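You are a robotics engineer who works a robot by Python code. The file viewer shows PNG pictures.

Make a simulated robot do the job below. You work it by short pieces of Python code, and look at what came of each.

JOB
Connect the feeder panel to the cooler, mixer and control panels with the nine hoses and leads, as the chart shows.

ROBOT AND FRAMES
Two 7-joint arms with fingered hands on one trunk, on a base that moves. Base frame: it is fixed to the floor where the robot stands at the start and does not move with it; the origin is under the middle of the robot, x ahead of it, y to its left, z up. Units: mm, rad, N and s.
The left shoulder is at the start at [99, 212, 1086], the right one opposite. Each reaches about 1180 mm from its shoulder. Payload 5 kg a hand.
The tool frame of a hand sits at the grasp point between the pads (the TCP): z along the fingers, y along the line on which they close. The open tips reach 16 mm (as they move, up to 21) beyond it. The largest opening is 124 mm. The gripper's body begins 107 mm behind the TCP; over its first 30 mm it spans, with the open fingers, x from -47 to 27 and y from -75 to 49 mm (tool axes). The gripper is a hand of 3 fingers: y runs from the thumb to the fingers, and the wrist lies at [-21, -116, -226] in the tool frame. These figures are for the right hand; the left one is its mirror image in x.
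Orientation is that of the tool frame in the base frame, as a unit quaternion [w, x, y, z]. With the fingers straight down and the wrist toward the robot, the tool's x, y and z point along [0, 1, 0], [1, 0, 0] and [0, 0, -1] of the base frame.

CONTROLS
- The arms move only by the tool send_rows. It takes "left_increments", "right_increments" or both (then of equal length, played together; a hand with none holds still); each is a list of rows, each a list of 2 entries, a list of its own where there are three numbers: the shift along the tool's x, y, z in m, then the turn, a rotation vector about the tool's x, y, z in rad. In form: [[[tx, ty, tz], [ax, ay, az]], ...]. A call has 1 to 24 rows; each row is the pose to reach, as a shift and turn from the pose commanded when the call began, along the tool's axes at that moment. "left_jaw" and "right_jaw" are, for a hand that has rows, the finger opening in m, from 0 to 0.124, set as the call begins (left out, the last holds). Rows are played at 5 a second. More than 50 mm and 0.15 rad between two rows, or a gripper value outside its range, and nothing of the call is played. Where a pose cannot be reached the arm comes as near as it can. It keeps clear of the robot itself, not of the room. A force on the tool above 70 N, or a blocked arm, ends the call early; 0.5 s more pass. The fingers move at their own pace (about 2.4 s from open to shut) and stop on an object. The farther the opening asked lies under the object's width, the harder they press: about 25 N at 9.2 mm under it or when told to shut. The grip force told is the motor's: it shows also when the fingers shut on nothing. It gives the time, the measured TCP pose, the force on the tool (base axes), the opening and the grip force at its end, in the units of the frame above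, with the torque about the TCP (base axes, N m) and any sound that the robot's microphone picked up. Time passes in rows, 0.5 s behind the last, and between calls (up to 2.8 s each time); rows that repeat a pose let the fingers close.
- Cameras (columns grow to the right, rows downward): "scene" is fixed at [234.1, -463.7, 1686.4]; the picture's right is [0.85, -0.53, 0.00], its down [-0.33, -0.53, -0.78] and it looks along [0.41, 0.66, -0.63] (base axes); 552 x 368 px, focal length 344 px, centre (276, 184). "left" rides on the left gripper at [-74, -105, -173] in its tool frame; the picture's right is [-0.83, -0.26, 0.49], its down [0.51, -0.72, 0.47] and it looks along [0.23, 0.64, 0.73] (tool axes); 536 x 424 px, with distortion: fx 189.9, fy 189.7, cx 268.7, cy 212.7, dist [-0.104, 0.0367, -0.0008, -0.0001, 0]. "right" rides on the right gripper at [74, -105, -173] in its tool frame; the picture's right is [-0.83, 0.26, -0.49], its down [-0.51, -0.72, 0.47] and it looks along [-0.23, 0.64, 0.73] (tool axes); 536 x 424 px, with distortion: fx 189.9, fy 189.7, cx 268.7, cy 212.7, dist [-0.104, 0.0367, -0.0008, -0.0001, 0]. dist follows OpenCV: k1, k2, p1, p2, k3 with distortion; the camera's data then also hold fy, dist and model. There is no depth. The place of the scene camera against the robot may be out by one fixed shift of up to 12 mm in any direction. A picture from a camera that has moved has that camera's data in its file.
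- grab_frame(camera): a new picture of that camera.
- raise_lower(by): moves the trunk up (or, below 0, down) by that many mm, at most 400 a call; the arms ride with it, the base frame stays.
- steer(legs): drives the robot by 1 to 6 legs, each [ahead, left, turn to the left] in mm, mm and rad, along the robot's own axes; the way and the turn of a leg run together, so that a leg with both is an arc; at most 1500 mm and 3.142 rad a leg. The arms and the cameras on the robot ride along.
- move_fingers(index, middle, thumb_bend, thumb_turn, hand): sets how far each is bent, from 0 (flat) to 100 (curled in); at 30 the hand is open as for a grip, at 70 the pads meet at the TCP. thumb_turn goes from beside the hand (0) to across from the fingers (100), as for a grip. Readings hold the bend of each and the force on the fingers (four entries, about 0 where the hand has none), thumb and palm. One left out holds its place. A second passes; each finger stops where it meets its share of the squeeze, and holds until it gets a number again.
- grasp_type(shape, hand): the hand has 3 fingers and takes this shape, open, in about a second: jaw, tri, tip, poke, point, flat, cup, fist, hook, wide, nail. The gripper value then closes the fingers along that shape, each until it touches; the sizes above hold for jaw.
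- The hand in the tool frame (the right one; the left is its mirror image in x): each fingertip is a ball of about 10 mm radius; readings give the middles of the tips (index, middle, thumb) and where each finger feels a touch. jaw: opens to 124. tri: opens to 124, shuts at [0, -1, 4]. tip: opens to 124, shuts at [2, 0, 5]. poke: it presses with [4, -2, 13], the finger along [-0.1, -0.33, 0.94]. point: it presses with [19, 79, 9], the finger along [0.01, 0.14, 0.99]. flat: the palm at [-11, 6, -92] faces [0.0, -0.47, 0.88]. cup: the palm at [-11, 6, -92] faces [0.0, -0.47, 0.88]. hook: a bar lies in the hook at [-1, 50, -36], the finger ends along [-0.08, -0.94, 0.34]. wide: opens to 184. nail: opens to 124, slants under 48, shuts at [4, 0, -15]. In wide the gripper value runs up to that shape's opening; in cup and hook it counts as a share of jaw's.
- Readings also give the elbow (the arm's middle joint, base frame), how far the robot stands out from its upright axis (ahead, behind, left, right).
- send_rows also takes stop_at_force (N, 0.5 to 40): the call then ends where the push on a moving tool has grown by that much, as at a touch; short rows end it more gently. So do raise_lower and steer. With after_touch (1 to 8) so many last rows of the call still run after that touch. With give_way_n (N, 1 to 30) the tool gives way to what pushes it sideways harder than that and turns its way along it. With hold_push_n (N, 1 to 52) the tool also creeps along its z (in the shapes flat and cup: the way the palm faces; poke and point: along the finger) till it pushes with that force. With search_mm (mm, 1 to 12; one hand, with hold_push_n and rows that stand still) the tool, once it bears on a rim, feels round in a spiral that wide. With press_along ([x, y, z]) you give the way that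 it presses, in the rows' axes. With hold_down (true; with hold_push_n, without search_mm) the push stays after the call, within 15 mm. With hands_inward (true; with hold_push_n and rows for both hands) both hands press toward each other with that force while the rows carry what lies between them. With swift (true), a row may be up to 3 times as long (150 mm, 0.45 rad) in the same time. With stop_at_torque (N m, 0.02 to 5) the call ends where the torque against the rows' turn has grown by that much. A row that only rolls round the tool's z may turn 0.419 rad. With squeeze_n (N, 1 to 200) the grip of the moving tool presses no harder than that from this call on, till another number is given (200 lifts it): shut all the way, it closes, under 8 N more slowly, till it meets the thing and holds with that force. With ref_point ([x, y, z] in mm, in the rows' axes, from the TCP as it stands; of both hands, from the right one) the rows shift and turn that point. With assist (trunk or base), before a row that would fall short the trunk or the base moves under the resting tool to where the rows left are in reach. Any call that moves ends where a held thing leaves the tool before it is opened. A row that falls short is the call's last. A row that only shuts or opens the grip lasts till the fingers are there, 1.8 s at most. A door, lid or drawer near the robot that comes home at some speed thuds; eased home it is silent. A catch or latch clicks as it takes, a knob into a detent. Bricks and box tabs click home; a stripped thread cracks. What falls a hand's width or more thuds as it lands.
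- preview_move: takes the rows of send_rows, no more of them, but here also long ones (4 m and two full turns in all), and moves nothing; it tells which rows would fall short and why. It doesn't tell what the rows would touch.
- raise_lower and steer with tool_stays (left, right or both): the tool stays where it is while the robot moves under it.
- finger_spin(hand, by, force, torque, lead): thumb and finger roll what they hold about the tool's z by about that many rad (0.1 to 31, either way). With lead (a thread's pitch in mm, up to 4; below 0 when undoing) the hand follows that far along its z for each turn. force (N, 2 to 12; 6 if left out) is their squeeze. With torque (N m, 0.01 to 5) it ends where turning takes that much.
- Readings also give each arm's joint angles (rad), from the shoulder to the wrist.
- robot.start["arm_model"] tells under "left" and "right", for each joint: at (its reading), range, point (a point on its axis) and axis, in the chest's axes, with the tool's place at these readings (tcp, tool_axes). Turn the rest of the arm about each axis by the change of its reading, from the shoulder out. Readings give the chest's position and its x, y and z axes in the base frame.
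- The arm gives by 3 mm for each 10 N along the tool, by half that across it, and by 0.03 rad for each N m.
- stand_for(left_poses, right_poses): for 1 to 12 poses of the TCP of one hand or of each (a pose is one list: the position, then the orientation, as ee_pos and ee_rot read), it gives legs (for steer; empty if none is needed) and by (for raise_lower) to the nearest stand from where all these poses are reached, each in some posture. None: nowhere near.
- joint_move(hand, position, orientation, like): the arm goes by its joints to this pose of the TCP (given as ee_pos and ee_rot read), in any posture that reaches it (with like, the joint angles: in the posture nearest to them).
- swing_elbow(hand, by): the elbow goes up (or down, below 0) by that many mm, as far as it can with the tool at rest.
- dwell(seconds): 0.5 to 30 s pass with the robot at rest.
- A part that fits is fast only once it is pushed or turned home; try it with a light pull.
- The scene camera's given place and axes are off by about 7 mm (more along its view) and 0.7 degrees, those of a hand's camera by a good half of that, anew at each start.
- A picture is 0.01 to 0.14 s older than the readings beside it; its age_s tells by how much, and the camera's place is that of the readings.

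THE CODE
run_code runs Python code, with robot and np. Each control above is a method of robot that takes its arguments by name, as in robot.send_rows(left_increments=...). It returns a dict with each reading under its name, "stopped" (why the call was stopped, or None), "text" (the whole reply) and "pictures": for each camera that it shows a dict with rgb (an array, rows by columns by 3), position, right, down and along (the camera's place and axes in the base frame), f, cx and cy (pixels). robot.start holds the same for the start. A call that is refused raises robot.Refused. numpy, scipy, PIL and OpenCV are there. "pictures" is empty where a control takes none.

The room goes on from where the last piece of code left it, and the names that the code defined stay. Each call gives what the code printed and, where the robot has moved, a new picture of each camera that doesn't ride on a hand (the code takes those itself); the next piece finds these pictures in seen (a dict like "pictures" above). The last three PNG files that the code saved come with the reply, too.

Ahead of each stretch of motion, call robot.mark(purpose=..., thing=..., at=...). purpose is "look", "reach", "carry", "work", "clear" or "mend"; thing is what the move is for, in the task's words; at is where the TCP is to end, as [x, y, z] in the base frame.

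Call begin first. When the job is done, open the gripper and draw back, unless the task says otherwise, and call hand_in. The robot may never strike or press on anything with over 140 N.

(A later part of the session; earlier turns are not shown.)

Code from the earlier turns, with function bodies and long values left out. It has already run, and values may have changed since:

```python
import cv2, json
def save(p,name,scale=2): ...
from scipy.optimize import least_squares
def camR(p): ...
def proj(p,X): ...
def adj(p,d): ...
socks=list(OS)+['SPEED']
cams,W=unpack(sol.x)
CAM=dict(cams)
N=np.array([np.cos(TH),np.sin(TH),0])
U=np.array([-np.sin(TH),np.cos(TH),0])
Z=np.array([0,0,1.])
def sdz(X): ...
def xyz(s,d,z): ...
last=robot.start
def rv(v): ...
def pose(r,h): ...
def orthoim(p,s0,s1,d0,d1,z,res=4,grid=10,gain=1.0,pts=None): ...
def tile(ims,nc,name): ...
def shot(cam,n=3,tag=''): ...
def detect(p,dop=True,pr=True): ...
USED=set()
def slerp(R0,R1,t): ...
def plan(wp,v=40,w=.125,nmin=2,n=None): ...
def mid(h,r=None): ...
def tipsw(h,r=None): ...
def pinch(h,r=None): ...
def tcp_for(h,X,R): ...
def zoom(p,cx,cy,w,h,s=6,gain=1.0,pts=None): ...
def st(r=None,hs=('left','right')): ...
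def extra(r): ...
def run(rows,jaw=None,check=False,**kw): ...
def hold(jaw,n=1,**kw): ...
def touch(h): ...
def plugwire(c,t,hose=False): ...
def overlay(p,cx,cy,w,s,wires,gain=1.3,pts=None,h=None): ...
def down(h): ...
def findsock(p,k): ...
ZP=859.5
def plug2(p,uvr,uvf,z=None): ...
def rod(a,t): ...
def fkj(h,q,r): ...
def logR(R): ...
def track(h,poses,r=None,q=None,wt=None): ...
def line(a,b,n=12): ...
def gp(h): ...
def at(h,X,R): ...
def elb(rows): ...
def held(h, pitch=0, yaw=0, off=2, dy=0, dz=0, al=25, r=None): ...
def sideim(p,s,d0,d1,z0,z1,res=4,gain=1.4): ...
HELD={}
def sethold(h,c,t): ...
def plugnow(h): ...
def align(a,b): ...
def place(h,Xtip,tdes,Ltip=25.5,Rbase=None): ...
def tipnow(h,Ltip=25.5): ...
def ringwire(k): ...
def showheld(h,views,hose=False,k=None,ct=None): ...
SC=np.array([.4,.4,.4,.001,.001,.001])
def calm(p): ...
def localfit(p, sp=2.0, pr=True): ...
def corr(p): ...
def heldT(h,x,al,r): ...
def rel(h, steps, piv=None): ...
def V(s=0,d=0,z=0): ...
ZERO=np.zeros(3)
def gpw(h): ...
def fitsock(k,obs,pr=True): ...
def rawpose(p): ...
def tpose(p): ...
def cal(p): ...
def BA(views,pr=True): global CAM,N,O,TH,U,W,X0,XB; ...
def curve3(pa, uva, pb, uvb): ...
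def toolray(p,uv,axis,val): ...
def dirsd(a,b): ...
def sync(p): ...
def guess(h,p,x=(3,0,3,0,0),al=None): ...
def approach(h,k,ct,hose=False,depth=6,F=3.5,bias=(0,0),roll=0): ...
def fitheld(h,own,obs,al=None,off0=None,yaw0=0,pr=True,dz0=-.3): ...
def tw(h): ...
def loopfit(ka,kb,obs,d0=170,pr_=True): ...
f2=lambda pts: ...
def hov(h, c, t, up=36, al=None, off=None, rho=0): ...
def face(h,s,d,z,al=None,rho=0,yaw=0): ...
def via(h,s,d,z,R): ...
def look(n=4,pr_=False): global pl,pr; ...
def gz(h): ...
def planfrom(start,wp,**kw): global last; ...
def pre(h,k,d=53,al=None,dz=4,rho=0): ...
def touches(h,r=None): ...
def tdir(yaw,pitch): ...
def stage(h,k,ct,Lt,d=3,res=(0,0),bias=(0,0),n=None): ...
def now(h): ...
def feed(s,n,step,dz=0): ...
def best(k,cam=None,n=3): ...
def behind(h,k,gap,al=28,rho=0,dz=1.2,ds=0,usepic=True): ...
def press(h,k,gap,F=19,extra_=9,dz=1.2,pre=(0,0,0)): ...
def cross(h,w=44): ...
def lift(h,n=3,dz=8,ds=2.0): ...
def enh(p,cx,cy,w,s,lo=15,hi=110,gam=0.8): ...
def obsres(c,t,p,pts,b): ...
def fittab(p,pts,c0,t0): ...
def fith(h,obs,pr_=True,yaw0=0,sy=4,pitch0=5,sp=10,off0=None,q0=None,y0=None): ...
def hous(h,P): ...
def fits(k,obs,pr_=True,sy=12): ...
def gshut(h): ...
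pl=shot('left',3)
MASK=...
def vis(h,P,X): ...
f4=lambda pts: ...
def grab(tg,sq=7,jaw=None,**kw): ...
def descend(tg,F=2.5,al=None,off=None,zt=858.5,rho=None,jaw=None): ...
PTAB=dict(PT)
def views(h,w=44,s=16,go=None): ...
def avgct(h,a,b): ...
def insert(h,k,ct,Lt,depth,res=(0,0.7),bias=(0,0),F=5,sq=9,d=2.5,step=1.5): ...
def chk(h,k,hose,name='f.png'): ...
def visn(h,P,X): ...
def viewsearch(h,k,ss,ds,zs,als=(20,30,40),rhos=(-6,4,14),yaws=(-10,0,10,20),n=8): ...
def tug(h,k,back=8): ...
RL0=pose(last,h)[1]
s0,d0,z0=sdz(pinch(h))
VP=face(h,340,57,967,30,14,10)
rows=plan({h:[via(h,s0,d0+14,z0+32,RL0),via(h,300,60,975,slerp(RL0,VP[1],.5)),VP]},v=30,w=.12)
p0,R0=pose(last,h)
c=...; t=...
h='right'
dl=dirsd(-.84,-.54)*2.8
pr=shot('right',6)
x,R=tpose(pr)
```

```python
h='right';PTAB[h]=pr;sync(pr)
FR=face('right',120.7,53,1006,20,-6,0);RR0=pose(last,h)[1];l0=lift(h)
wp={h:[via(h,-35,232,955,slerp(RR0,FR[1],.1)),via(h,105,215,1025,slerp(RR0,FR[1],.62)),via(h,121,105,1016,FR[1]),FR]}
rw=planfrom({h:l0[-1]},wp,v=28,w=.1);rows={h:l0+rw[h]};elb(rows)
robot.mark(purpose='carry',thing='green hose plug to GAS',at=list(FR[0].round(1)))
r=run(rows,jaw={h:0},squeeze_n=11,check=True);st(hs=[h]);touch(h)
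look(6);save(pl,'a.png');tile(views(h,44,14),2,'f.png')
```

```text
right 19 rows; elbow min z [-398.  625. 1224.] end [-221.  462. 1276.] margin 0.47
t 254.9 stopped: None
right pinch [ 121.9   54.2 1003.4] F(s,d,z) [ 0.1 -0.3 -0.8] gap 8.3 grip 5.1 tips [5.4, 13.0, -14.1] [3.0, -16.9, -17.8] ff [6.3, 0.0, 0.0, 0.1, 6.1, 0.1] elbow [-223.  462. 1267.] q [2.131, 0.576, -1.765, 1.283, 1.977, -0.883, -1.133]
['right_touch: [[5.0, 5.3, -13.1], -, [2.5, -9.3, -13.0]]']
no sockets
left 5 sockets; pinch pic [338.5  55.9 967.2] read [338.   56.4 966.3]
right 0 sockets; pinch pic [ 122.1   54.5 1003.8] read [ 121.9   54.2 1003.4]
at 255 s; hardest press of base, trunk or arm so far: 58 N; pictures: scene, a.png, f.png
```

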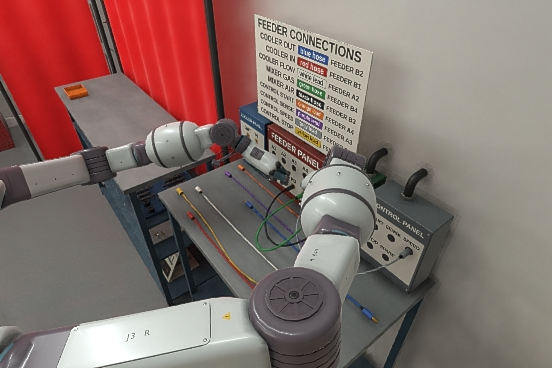

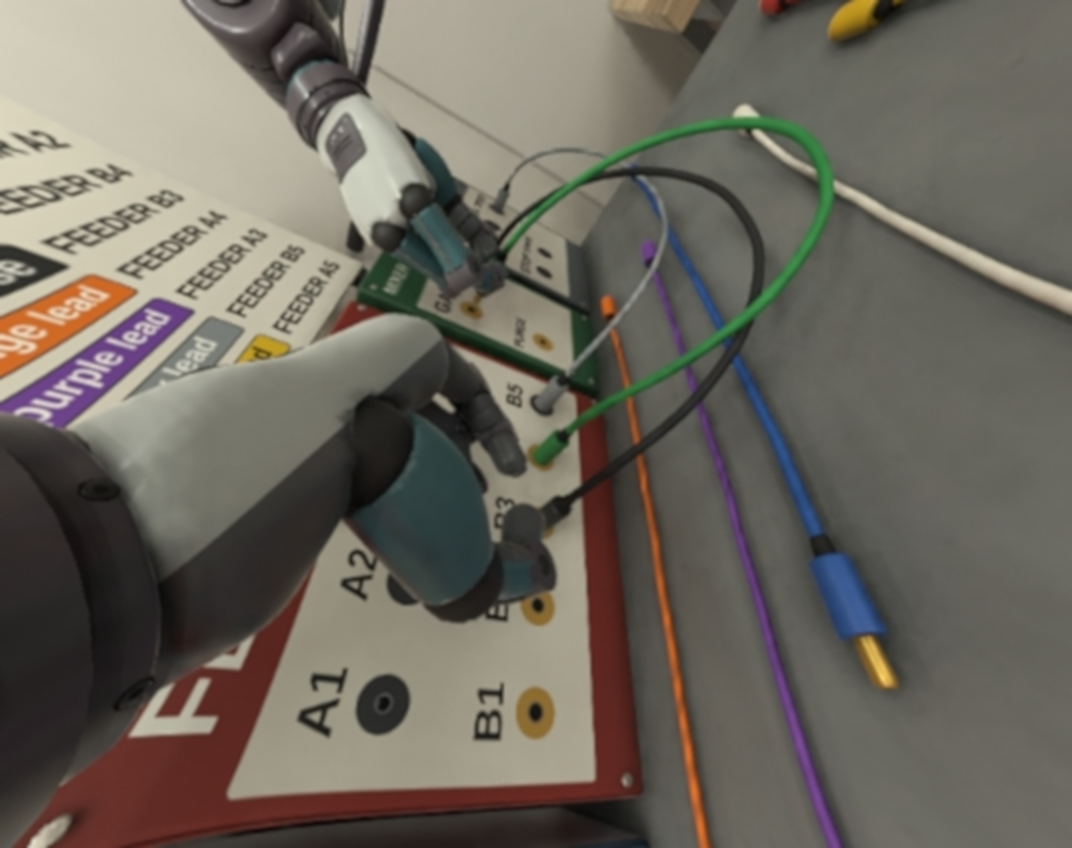

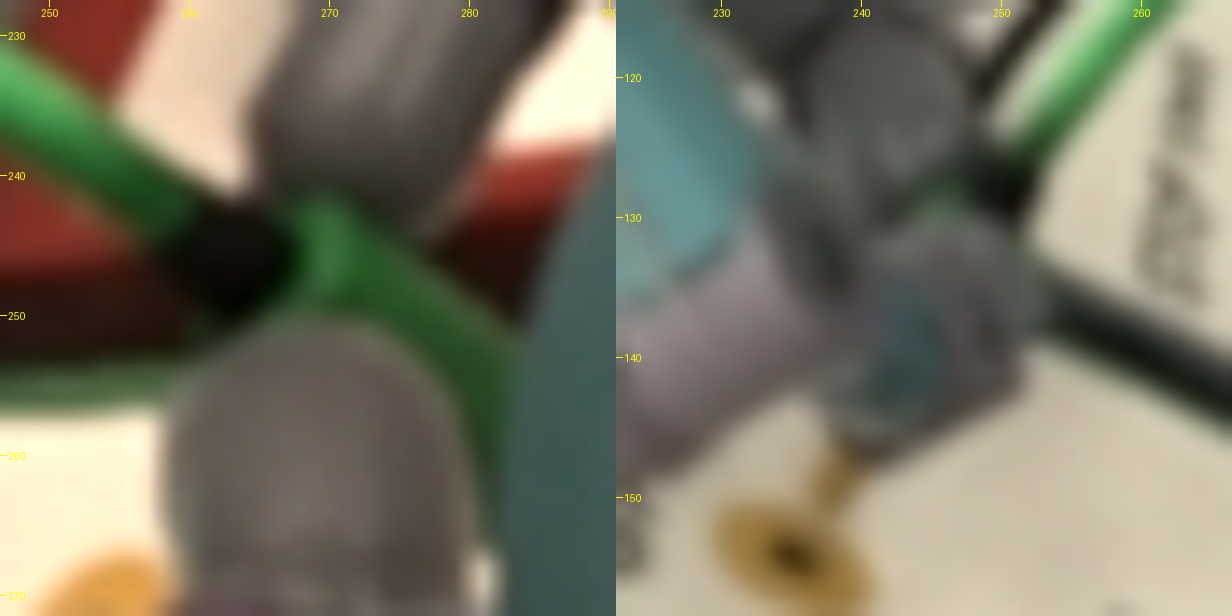

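```python
HOSEK={'OUT','IN','B1','B2','B3','B4','GAS','AIR','PURGE'}
def findring(p,k,q=None):
    q=q or cal(p);c=(W[k]-q['position'])@camR(q);uv0=proj(q,W[k])[0];H,Wd=p['rgb'].shape[:2]
    if c[2]<20 or np.hypot(c[0],c[1])>1.75*c[2] or not(3<uv0[0]<Wd-3 and 3<uv0[1]<H-3): return None
    v=W[k]-q['position'];cosv=v@N/np.linalg.norm(v);mmpx=np.linalg.norm(v)/p['f']
    if cosv<.35 or mmpx>2.7: return None
    ph=np.linspace(0,2*np.pi,48,endpoint=False);rr=np.arange(6,18.01,.25);img=p['rgb'].astype(np.float32);cen=np.zeros(2)
    for it in range(2):
        X=W[k]+(cen[0]+rr[None,:,None]*np.cos(ph)[:,None,None])*U+(cen[1]+rr[None,:,None]*np.sin(ph)[:,None,None])*Z
        uv=proj(q,X.reshape(-1,3)).astype(np.float32).reshape(48,len(rr),2);A=cv2.remap(img,uv[...,0],uv[...,1],cv2.INTER_CUBIC);pts=[]
        for i in range(48):
            if not(0<uv[i,-1,0]<Wd-1 and 0<uv[i,-1,1]<H-1): continue
            if p['cam'] in MASK and cv2.pointPolygonTest(MASK[p['cam']].reshape(-1,1,2),(float(uv[i,24,0]),float(uv[i,24,1])),True)>-2.5: continue
            b=A[i,:,2];bi=b[(rr>=7.5)&(rr<=9)].mean();bo=b[(rr>=15)&(rr<=16.5)];ci=A[i,(rr>=7.5)&(rr<=9)].mean(0);co=A[i,(rr>=15)&(rr<=16.5)].mean(0)
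            if bo.mean()<55 or bi>.68*bo.mean() or bo.std()>.06*bo.mean() or not .95<co[0]/co[2]<1.55: continue
            rat=(ci[0]/(ci[2]+1))/(co[0]/co[2])
            if (k in HOSEK and (rat<1.4 or ci[0]<.45*co[0])) or (k not in HOSEK and not .7<rat<1.3): continue
            m=(rr>=9)&(rr<=15);f=np.clip((b[m]-bi)/(bo.mean()-bi),0,1);re=15.125-f.sum()*.25
            pts.append(cen+re*np.array([np.cos(ph[i]),np.sin(ph[i])]))
        if len(pts)<14: return None
        P=np.array(pts);s=least_squares(lambda x:np.r_[np.linalg.norm(P-x[:2],axis=1)-11.9-x[2],x[2]*2],np.r_[cen,0],loss='cauchy',f_scale=.3);cen=s.x[:2]
    inl=np.abs(s.fun[:-1])<.55
    if inl.sum()<14 or np.hypot(*cen)>5: return None
    d=(P[inl]-cen)/11.9;ev=np.linalg.eigvalsh(d.T@d)
    if ev[0]<3.5: return None
    return proj(q,W[k]+cen[0]*U+cen[1]*Z)[0],cen[0],cen[1],inl.sum()
def localfit(p,sp=2.0,pr=True):
    p['dv']=np.zeros(6)
    for it in range(2):
        detect(p,dop=False,pr=False);wq={k:1. for k in p['socks']}
        for k in socks:
            if k not in p['socks']:
                f=findring(p,k)
                if f: p['socks'][k]=f[0];wq[k]=min(1,f[3]/40)
        ks=list(p['socks'])
        if not ks: print(p['cam'],'no sockets');return
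        uv=np.array([p['socks'][k] for k in ks]);X=np.array([W[k] for k in ks])
        wt=np.array([wq[k]/np.hypot(.15,.25*p['f']/np.linalg.norm(x-p['position'])) for k,x in zip(ks,X)])[:,None]
        s=least_squares(lambda d:np.r_[((proj(adj(p,CAM[p['cam']]+d*SC),X)-uv)*wt).ravel(),d/sp],np.zeros(6),loss='soft_l1',f_scale=2);p['dv']=s.x
    if pr: print(p['cam'],'dv',s.x,'cost %.1f'%s.cost,{k:(round(wq[k],1),(proj(cal(p),W[k])[0]-p['socks'][k]).round(1).tolist()) for k in ks})
localfit(pr);localfit(pl);save(pr,'b.png')
for p in (pl,pr): x,R=tpose(p);print(sdz(x+R@mid(p['cam'])))
```

```text
right dv [ 0.61 -0.81  1.27 -0.71 -0.23 -0.03] cost 1.6 {'A1': (1, [-0.1, 0.1]), 'A2': (np.float64(0.8), [0.3, -0.1]), 'AIR': (np.float64(0.6), [0.1, -0.3]), 'PURGE': (np.float64(0.6), [0.0, 0.2]), 'STOP': (1, [-0.0, 0.0])}
left dv [-0.61  0.66 -0.39  0.77 -0.03  0.57] cost 1.0 {'A1': (1.0, [-0.1, 0.0]), 'B1': (1.0, [0.0, -0.1]), 'PURGE': (1.0, [0.0, 0.1]), 'STOP': (1.0, [0.0, 0.0]), 'SPARE': (1.0, [-0.0, -0.1]), 'A2': (np.float64(0.4), [-0.1, 0.1]), 'B2': (np.float64(0.7), [0.0, 0.0]), 'B5': (np.float64(0.9), [0.0, 0.2]), 'GAS': (1, [-0.0, -0.1])}
[338.54  55.83 967.19]
[ 123.11   54.08 1003.52]
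at 255 s; hardest press of base, trunk or arm so far: 58 N; pictures: b.png
```

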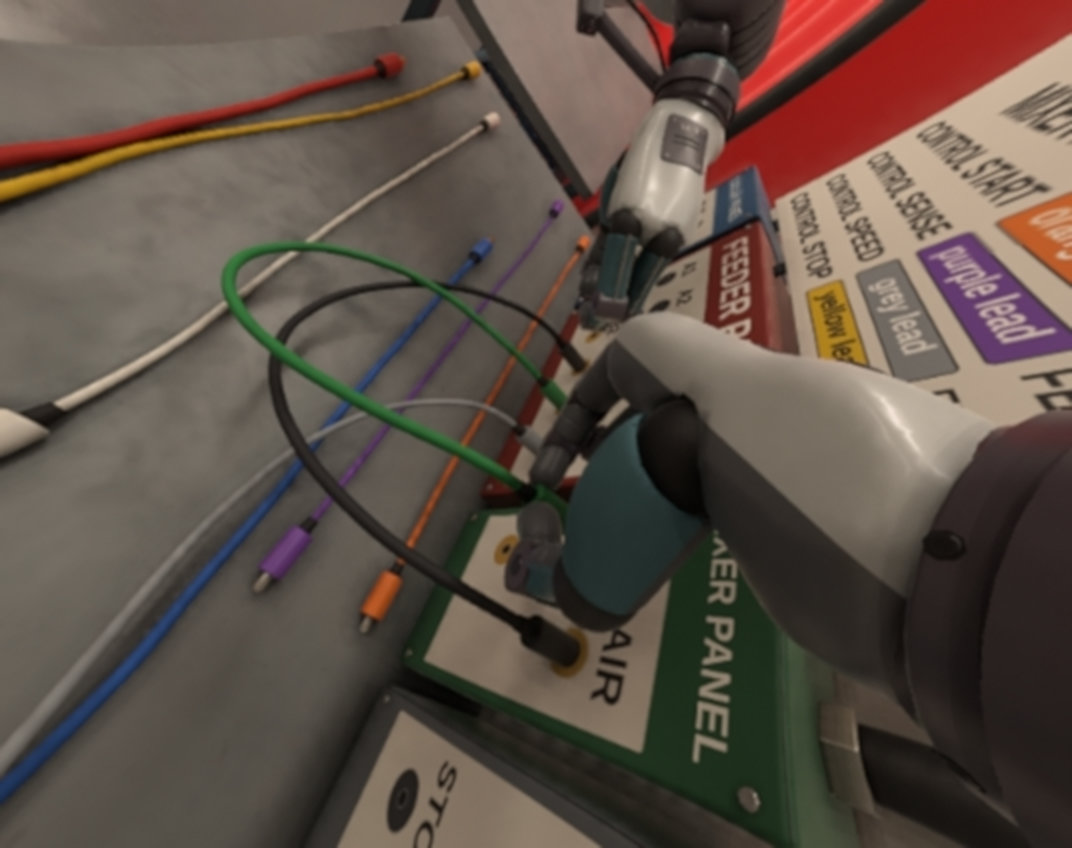

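```python
h='right'
own=[('edge',(275,244.7)),('edge',(283,251)),('R',(270,241.2)),('F',(281,266.7)),('axis',(256,239.7)),(-25,(259.2,242))]
c1=fith(h,[(pr,own)],pitch0=4,yaw0=0,off0=8.5)
ct=fith(h,[(pr,own),(pl,[(30.3,(237.3,150.0)),(-21,(250,127.3))])],pitch0=4,yaw0=0,off0=8.5)
tile([overlay(pr,269,250,44,14,plugwire(*ct,True),1.9),overlay(pl,243,138,44,14,plugwire(*ct,True)+ringwire('GAS'),1.5)],2,'f.png')
```

```text
right pitch,yaw,off,dy,dz [ 4.42  0.71 10.13  0.02 -1.02] bias [ 0.05 -0.01] cost 2.2 
  tip(27) [ 123.54   16.78 1002.64] +- [0.84 0.81 1.63] dir(s,z) deg [1.32 4.29] tool c,t [-4.57 -1.87 -9.67] [-0.96  0.01  0.27]
right pitch,yaw,off,dy,dz [ 3.45  1.31  9.93 -0.17 -0.67] bias [ 0.01  0.03 -0.21 -0.05] cost 2.6 
  tip(27) [ 123.68   17.03 1002.35] +- [0.65 0.6  0.84] dir(s,z) deg [1.82 3.27] tool c,t [-4.37 -1.97 -9.93] [-0.96  0.02  0.28]
at 255 s; hardest press of base, trunk or arm so far: 58 N; pictures: f.png
```

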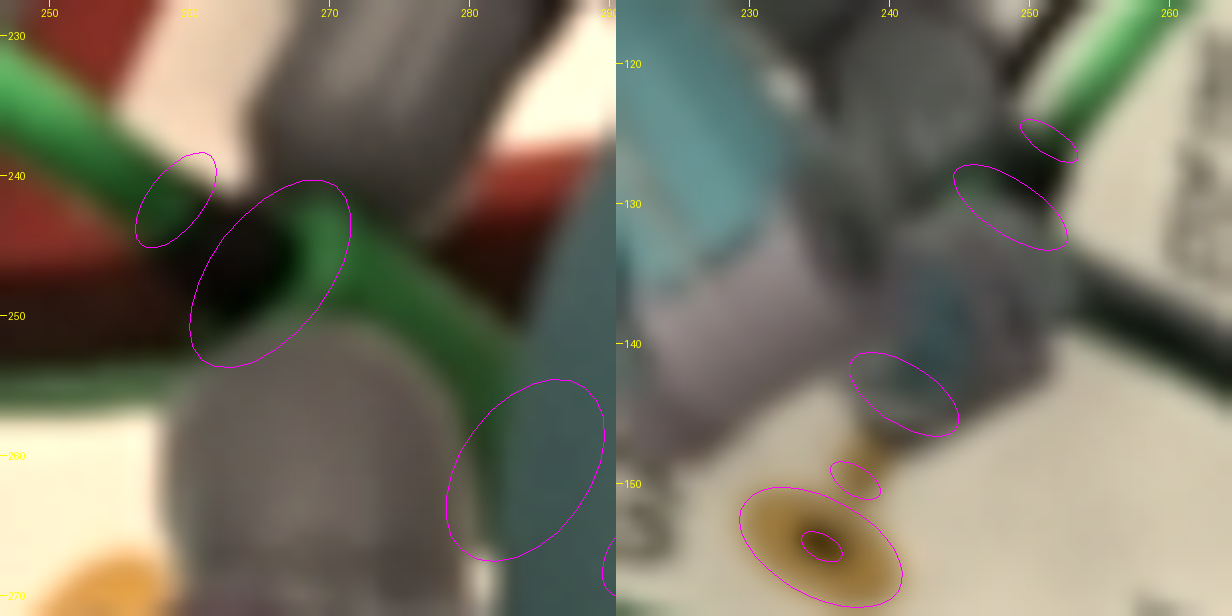

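```python
def seat(h,k,gap,lean=4,sq=15,F=18,more=7.5):
    n=int(np.ceil((gap+more)/1.6));steps=[(V(0,-1.6*i,-0.05*i),-U*np.radians(min(i,4)*lean/4)) for i in range(1,n+1)]
    robot.mark(purpose='work',thing=f'press plug home in {k}',at=list((pose(last,h)[0]+gap*N).round(1)))
    r=run({h:rel(h,steps,gpw(h))},jaw={h:0},squeeze_n=sq,stop_at_force=F);st(hs=[h]);touch(h);print(r[h+'_wrist_torque'],tw(h).round(1).tolist());return 'snap' in r['text']
h='right'
r=insert(h,'GAS',ct,31,12,bias=(0.3,0),sq=11)
c,t=now(h);dep=-sdz(c+31*t)[1]
if dep>8: print('snap',seat(h,'GAS',16-dep+.5));look(4)
chk(h,'GAS',True)
```

```text
right shift [ -2.8 -10.5  -0.2] turn 3.1
housing at end [  71.   16. 1180.]
t 257.9 stopped: None
right pinch [ 121.    30.8 1006.3] F(s,d,z) [ 0.3  2.1 -0.5] gap 8.0 grip 11.2 tips [5.4, 13.0, -14.1] [3.9, -16.3, -16.0] ff [8.9, 0.0, 0.1, 0.0, 9.3, 0.0] elbow [-196.  452. 1268.] q [2.135, 0.515, -1.763, 1.15, 2.042, -0.944, -1.168]
['right_touch: [[5.0, 5.9, -11.1], -, [3.3, -8.3, -11.0]]']
[0.0, -0.07, -0.03]
left 8 sockets; pinch pic [338.6  56.2 967.7] read [338.1  56.8 966.8]
right 6 sockets; pinch pic [ 122.2   30.3 1005.9] read [ 121.    30.8 1006.3]
tip if unslipped [ 121.4  -10.8 1004.2] [0.1 0.7]
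t 260.0 stopped: None
right pinch [ 122.5   21.6 1007.6] F(s,d,z) [-1.4 14.2  2.1] gap 8.0 grip 15.3 tips [5.5, 11.9, -14.8] [4.3, -17.3, -15.1] ff [13.7, 3.3, 0.1, 0.0, 15.5, 0.1] elbow [-200.  448. 1266.] q [2.129, 0.522, -1.758, 1.168, 1.997, -0.888, -1.176]
['right_touch: [[1.3, 4.9, -8.2], [-25.2, 30.0, -34.3], [3.0, -8.9, -8.7]]']
[0.01, -0.14, 0.11] [[129.3, 15.6, 1001.9], [157.4, -0.2, 1033.1], [115.7, 17.7, 1003.2]]
snap False
left 8 sockets; pinch pic [338.4  57.3 968.7] read [338.8  58.8 967.7]
right 7 sockets; pinch pic [ 121.5   20.9 1006.9] read [ 122.5   21.6 1007.6]
at 260 s; hardest press of base, trunk or arm so far: 58 N; pictures: scene, f.png
```

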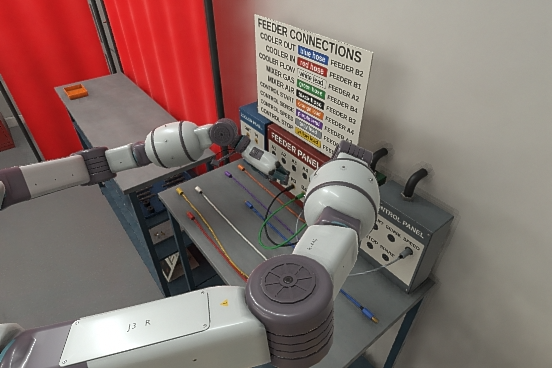

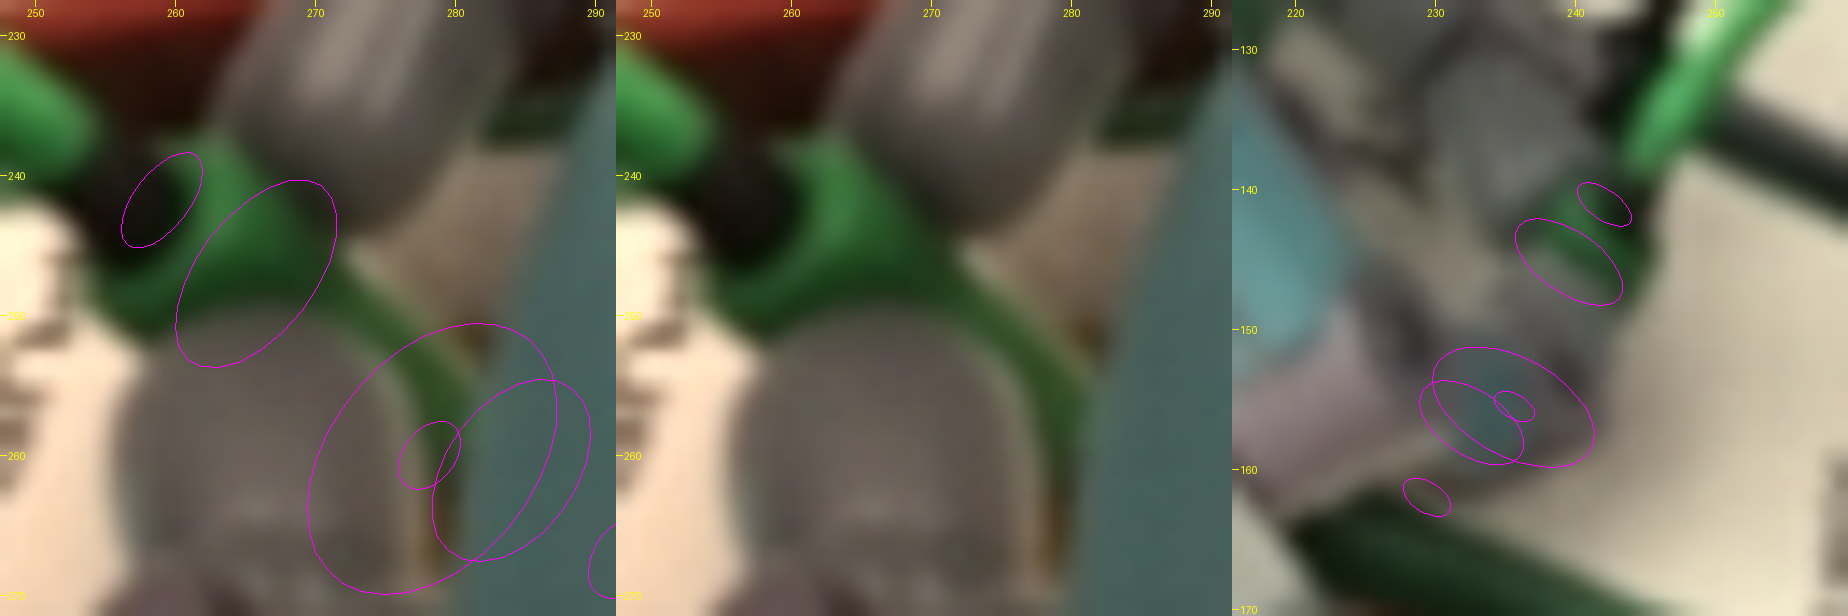

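```python
h='right'
ct=fits('GAS',[(pr,[('edge',(266,239.5)),('edge',(273,246.5)),('edge',(281,254.3)),('R',(262,237)),('R',(253,247.5)),(-25,(250.5,236.7))]),(pl,[(-25,(244.5,137.5))])])
gap=max(3.5,sdz(ct[0])[1]-15)
def home(h,k,gap,rho=-4,al=26,hose=True):
    global pl,pr
    rows=behind(h,k,gap+1,al=al,rho=rho,dz=1.2);r=run(rows,jaw={h:20});st(hs=[h])
    p=shot(h,3);localfit(p,pr=False);x,R=tpose(p);g=sdz(x+R@gshut(h));s,_,z=sdz(W[k]);e=np.array([s,gap+43,z+1.0])-g;print('shut pinch',g.round(1))
    r=press(h,k,gap+1,F=20,extra_=10,pre=tuple(np.clip(e,-3,4)),dz=.8);return 'snap' in r['text']
print('snap',home(h,'GAS',gap))
look(4);HELD[h]=(lambda x,R:(R.T@(W['GAS']-15*N-x),R.T@N))(*tpose(pr));chk(h,'GAS',True)
```

```text
gap,yaw,pitch [ 5.27 -1.99  1.11] mouth [-0.16 -0.32] bias [-0.43  0.27 -0.4   0.04] cost 6.3 sd [0.61 0.84 1.08]
t 261.5 stopped: None
right pinch [ 122.    46.9 1004.7] F(s,d,z) [-0.  -0.2  0.1] gap 20.7 grip 0.2 tips [5.2, 20.0, -14.0] [3.2, -20.8, -16.2] ff [0.0, 0.0, 0.0, 0.0, 0.0, 0.0] elbow [-239.  472. 1266.] q [2.147, 0.614, -1.78, 1.342, 1.953, -0.766, -1.148]
shut pinch [ 119.8   47.  1002.6]
>> heard: snap | stopped in row 13 (right hand): the force on the tool changed by as much as was asked; the commanded pose now lies on the row's line, as far along as the tool got
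t 264.8 stopped: stopped in row 13 (right hand): the force on the tool changed by as much as was asked; the commanded pose now lies on the row's line, as far along as the tool got
right pinch [ 119.8   41.2 1006.1] F(s,d,z) [0.2 8.1 0.4] gap 0.0 grip 19.6 tips [5.3, 7.4, -14.6] [3.2, -13.7, -15.5] ff [0.0, 0.0, 0.0, 0.1, 0.0, 0.0] elbow [-235.  469. 1263.] q [2.133, 0.6, -1.758, 1.311, 1.953, -0.784, -1.164]
[]
touch at []
snap True
left 8 sockets; pinch pic [338.8  56.8 968.4] read [339.1  58.2 969. ]
right 7 sockets; pinch pic [ 120.9   39.2 1006.2] read [ 119.8   41.2 1006.1]
at 265 s; hardest press of base, trunk or arm so far: 58 N; pictures: scene, f.png
```

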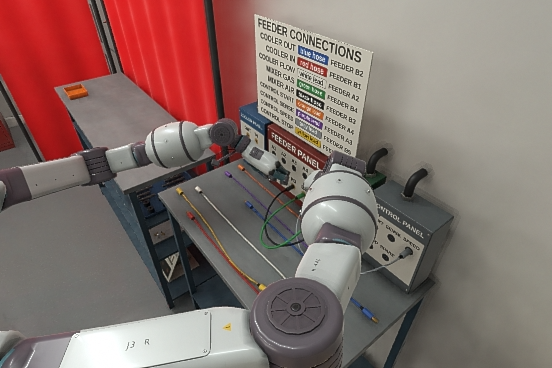

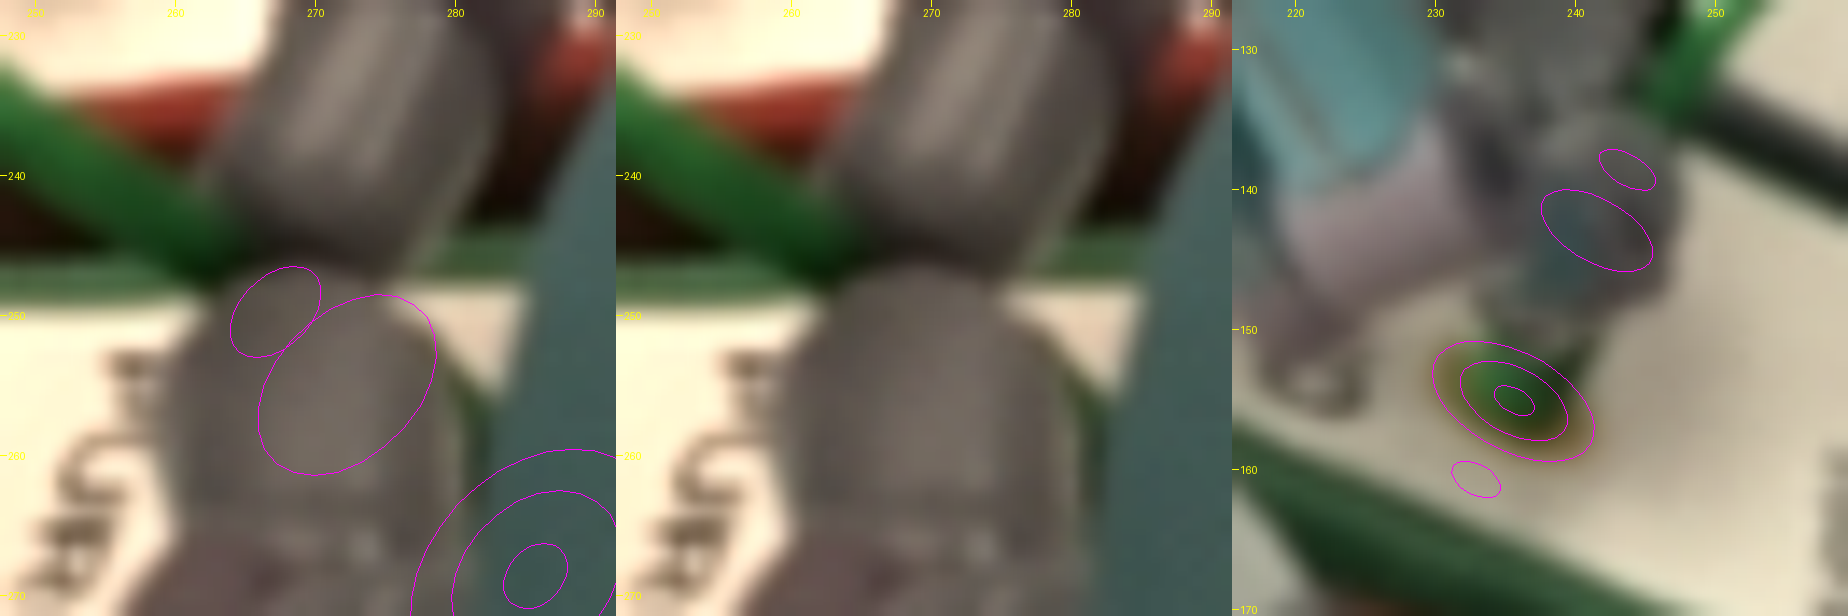

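```python
USED.add('GAS');ps=shot('scene',4);localfit(ps,pr=False)
def topview(name='a.png',s0=-220,s1=700,d0=0,d1=400,ps_=None,z=856):
    tile([orthoim(cal(p),s0,s1,d0,d1,z,res=1.9,grid=40,gain=1.7 if p['cam']=='right' else 1.35) for p in (ps_ or (pr,pl))],1,name)
topview();topview('b.png',ps_=[ps]);save(pl,'c.png')
```

```text
at 265 s; hardest press of base, trunk or arm so far: 58 N; pictures: a.png, b.png, c.png
```

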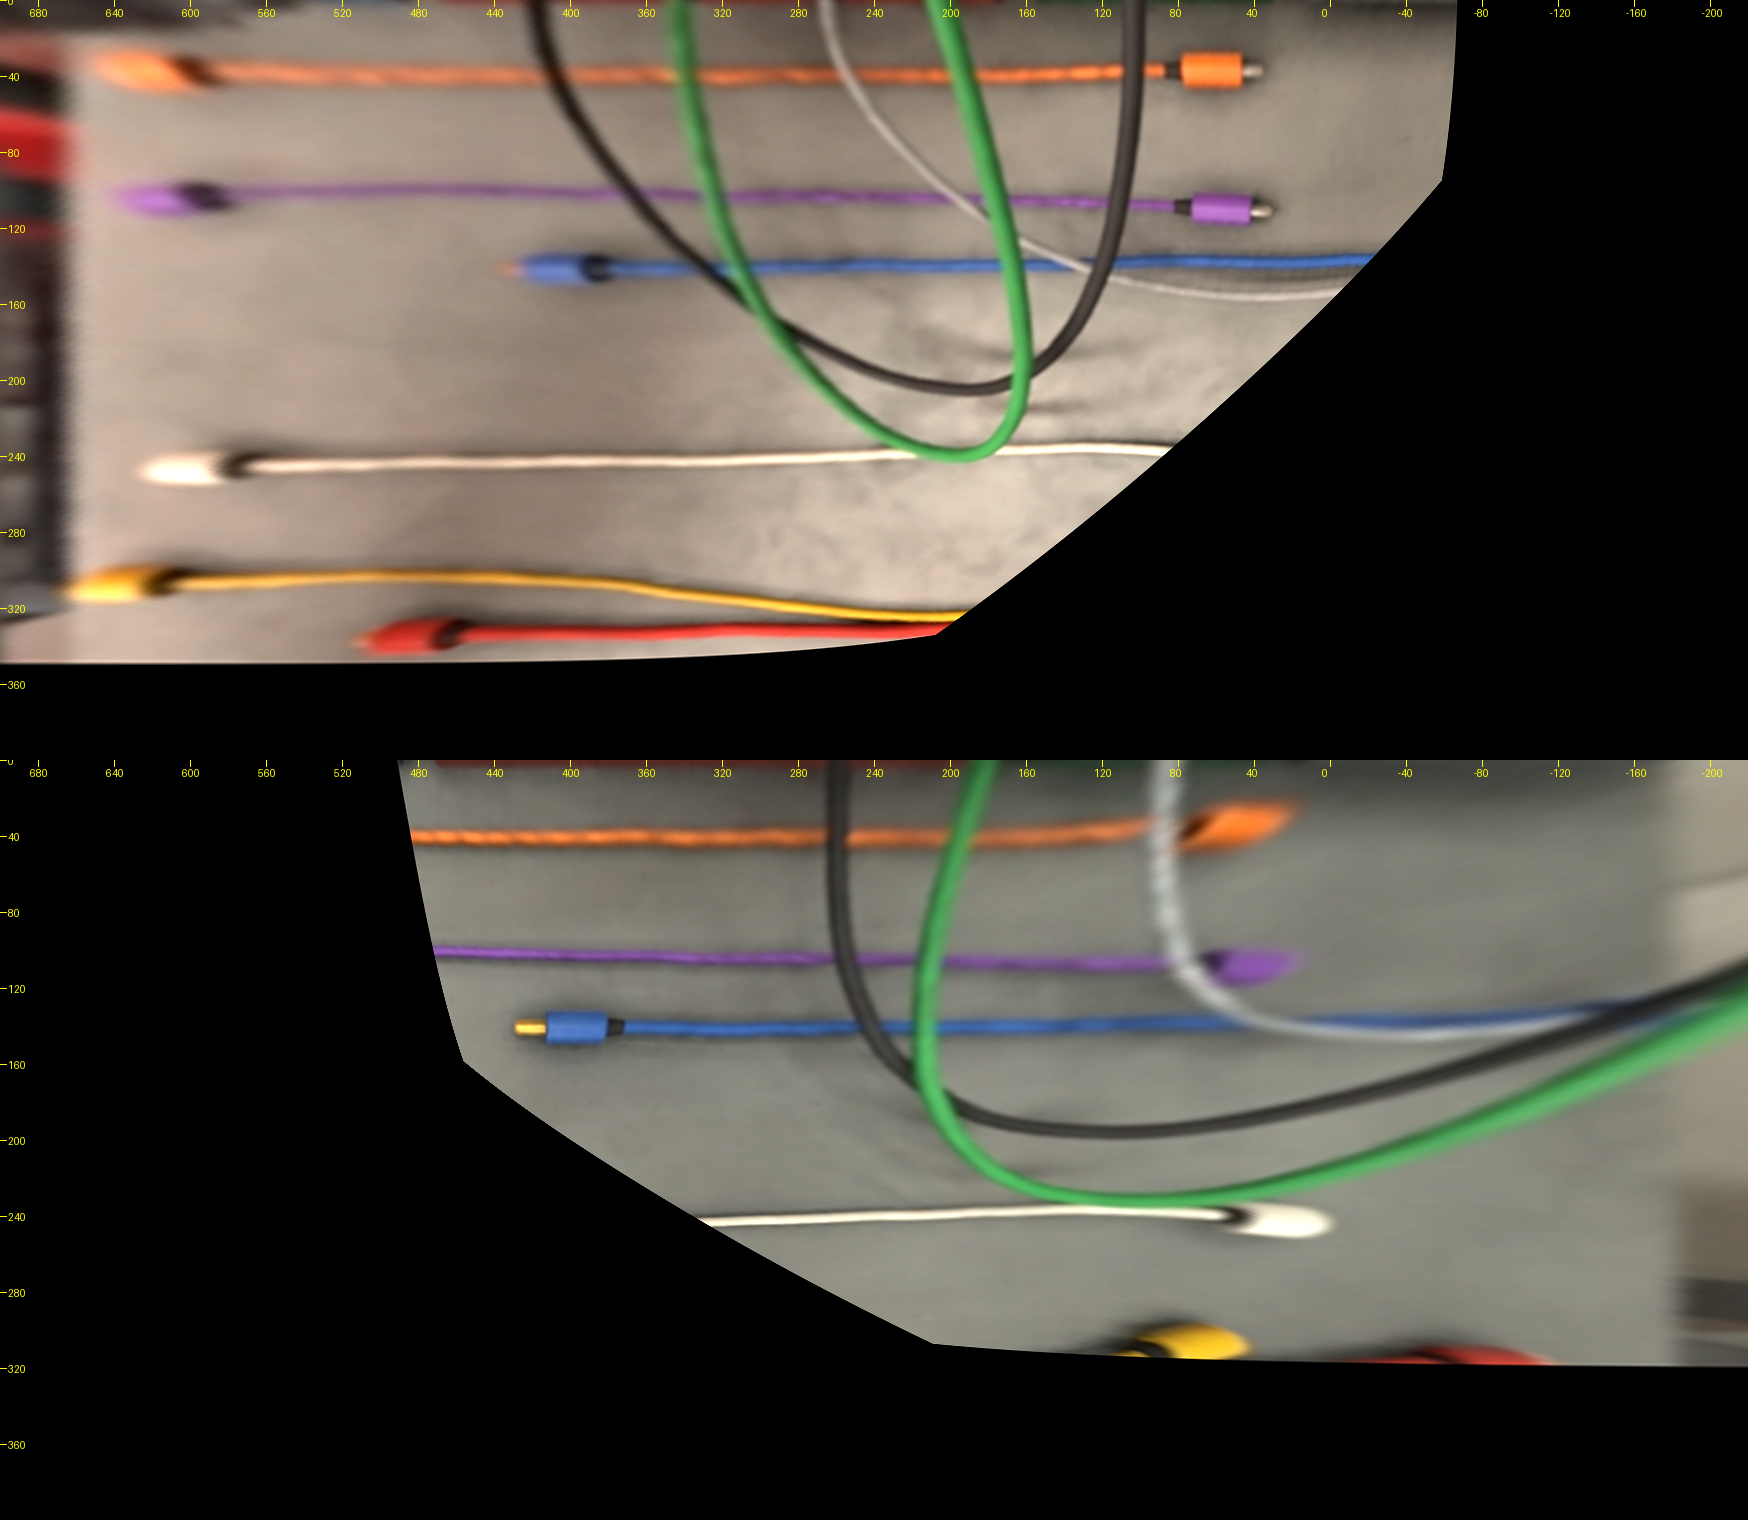

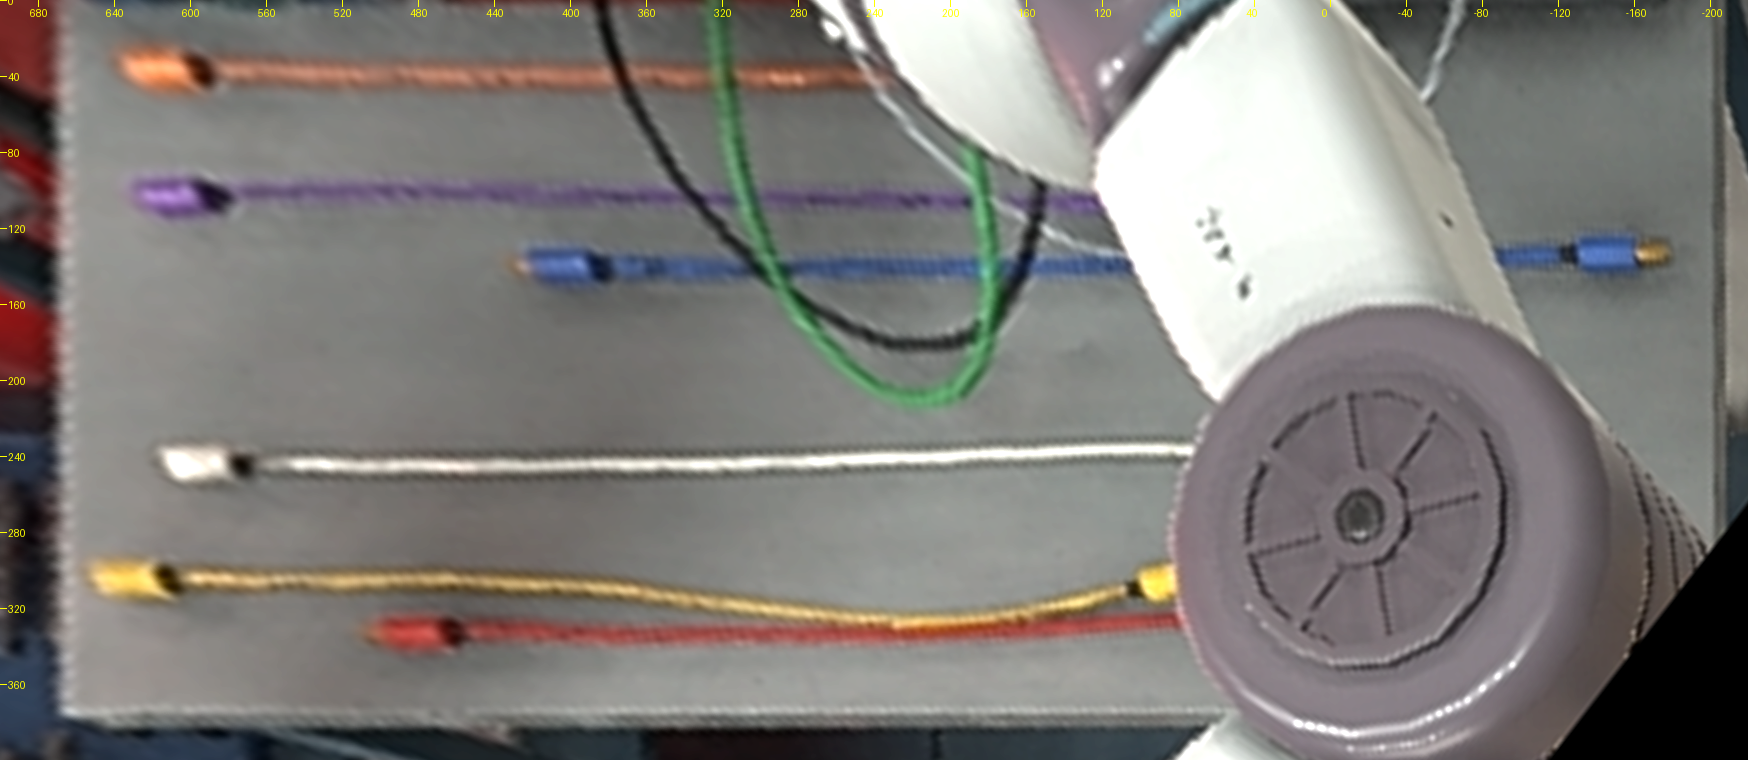

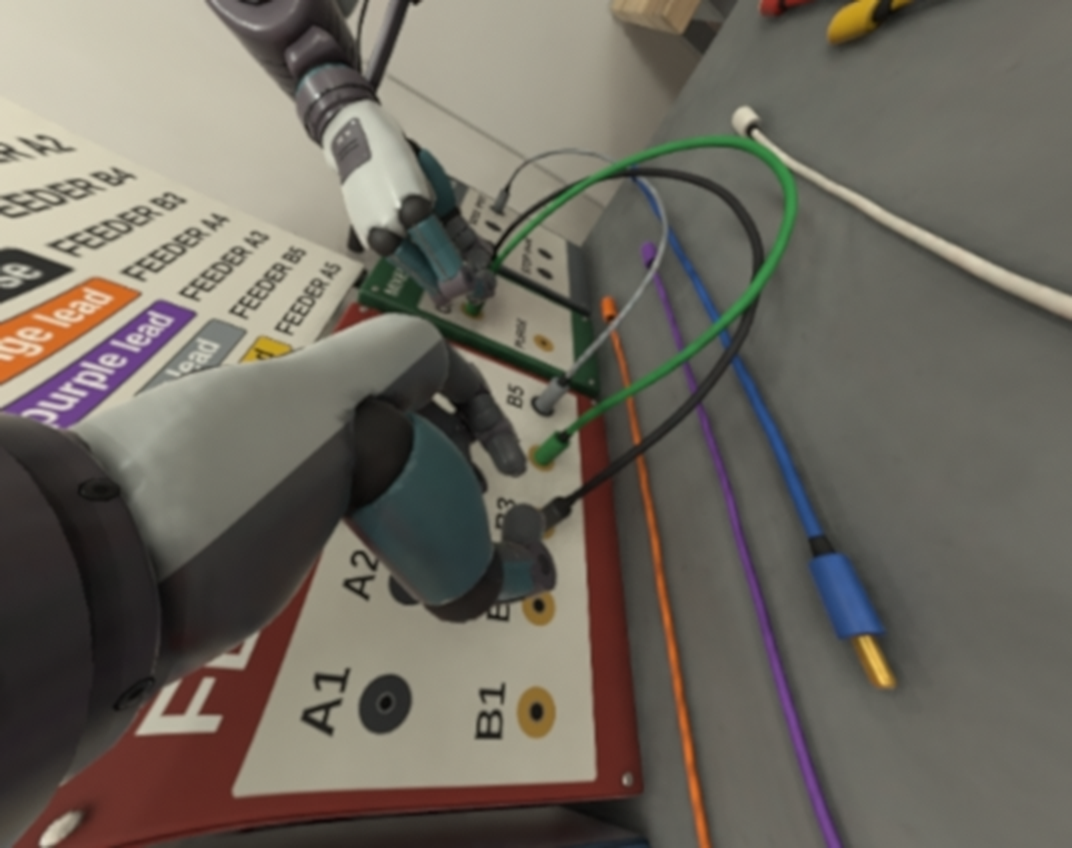

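```python
sync(pl);sync(pr);AL=21;OFF=7.3
RL0=pose(last,'left')[1];RR0=pose(last,'right')[1]
cL,tL=xyz(628,306,ZP),dirsd(1,0.02);cR,tR=xyz(82,306,ZP),dirsd(-.98,-.17)
HL=hov('left',cL,tL,34,AL,OFF,4);HR=hov('right',cR,tR,34,AL,OFF,4)
wp={'left':[via('left',370,110,1000,slerp(RL0,HL[1],.15)),via('left',520,250,1010,slerp(RL0,HL[1],.7)),via('left',615,306,960,HL[1]),HL],
    'right':[via('right',121,56,1042,RR0),via('right',112,170,1060,slerp(RR0,HR[1],.3)),via('right',92,305,1020,slerp(RR0,HR[1],.9)),via('right',89,307,940,HR[1]),HR]}
rows=plan(wp,v=42,w=.13);p0,R0=pose(last,'right');rows['right']=[(p0+V(0,4,0),R0)]+rows['right'];rows['left']=rows['left']+rows['left'][-1:];elb(rows)
robot.mark(purpose='reach',thing='yellow lead',at=list(HR[0].round(1)))
r=run(rows,jaw={'left':25,'right':24},check=True);st()
look()
tile([orthoim(cal(pl),578,678,256,356,ZP,res=6,gain=1.4),orthoim(cal(pr),32,132,256,356,ZP,res=6,gain=1.8)],2,'f.png');save(pr,'b.png')
```

```text
left 16 rows; elbow min z [ 708.  547. 1038.] end [ 868.  759. 1085.] margin 0.30
right 16 rows; elbow min z [-236.  470. 1263.] end [-280.  501. 1278.] margin 0.25
t 268.3 stopped: None
left pinch [621.1 305.3 894.3] F(s,d,z) [-0.2 -0.1  1.4] gap 23.8 grip 0.0 tips [-3.5, 21.9, -14.5] [-3.4, -23.0, -16.4] ff [0.0, 0.0, 0.0, 0.0, 0.0, 0.0] elbow [ 865.  757. 1081.] q [1.021, 1.196, -0.733, 2.178, 0.457, -1.389, 0.782]
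right pinch [ 85.4 303.6 895.1] F(s,d,z) [ 1.  -0.9 -0.6] gap 25.4 grip 0.0 tips [3.5, 21.9, -15.0] [3.6, -23.0, -17.1] ff [0.0, 0.0, 0.1, 0.0, 0.0, 0.0] elbow [-290.  503. 1260.] q [2.155, 0.733, -2.053, 2.215, 0.588, -1.428, 1.426]
left 5 sockets; pinch pic [620.8 305.5 895.1] read [621.1 305.3 894.3]
right 8 sockets; pinch pic [ 85.8 302.3 893.9] read [ 85.4 303.6 895.1]
at 268 s; hardest press of base, trunk or arm so far: 58 N; pictures: scene, f.png, b.png
```

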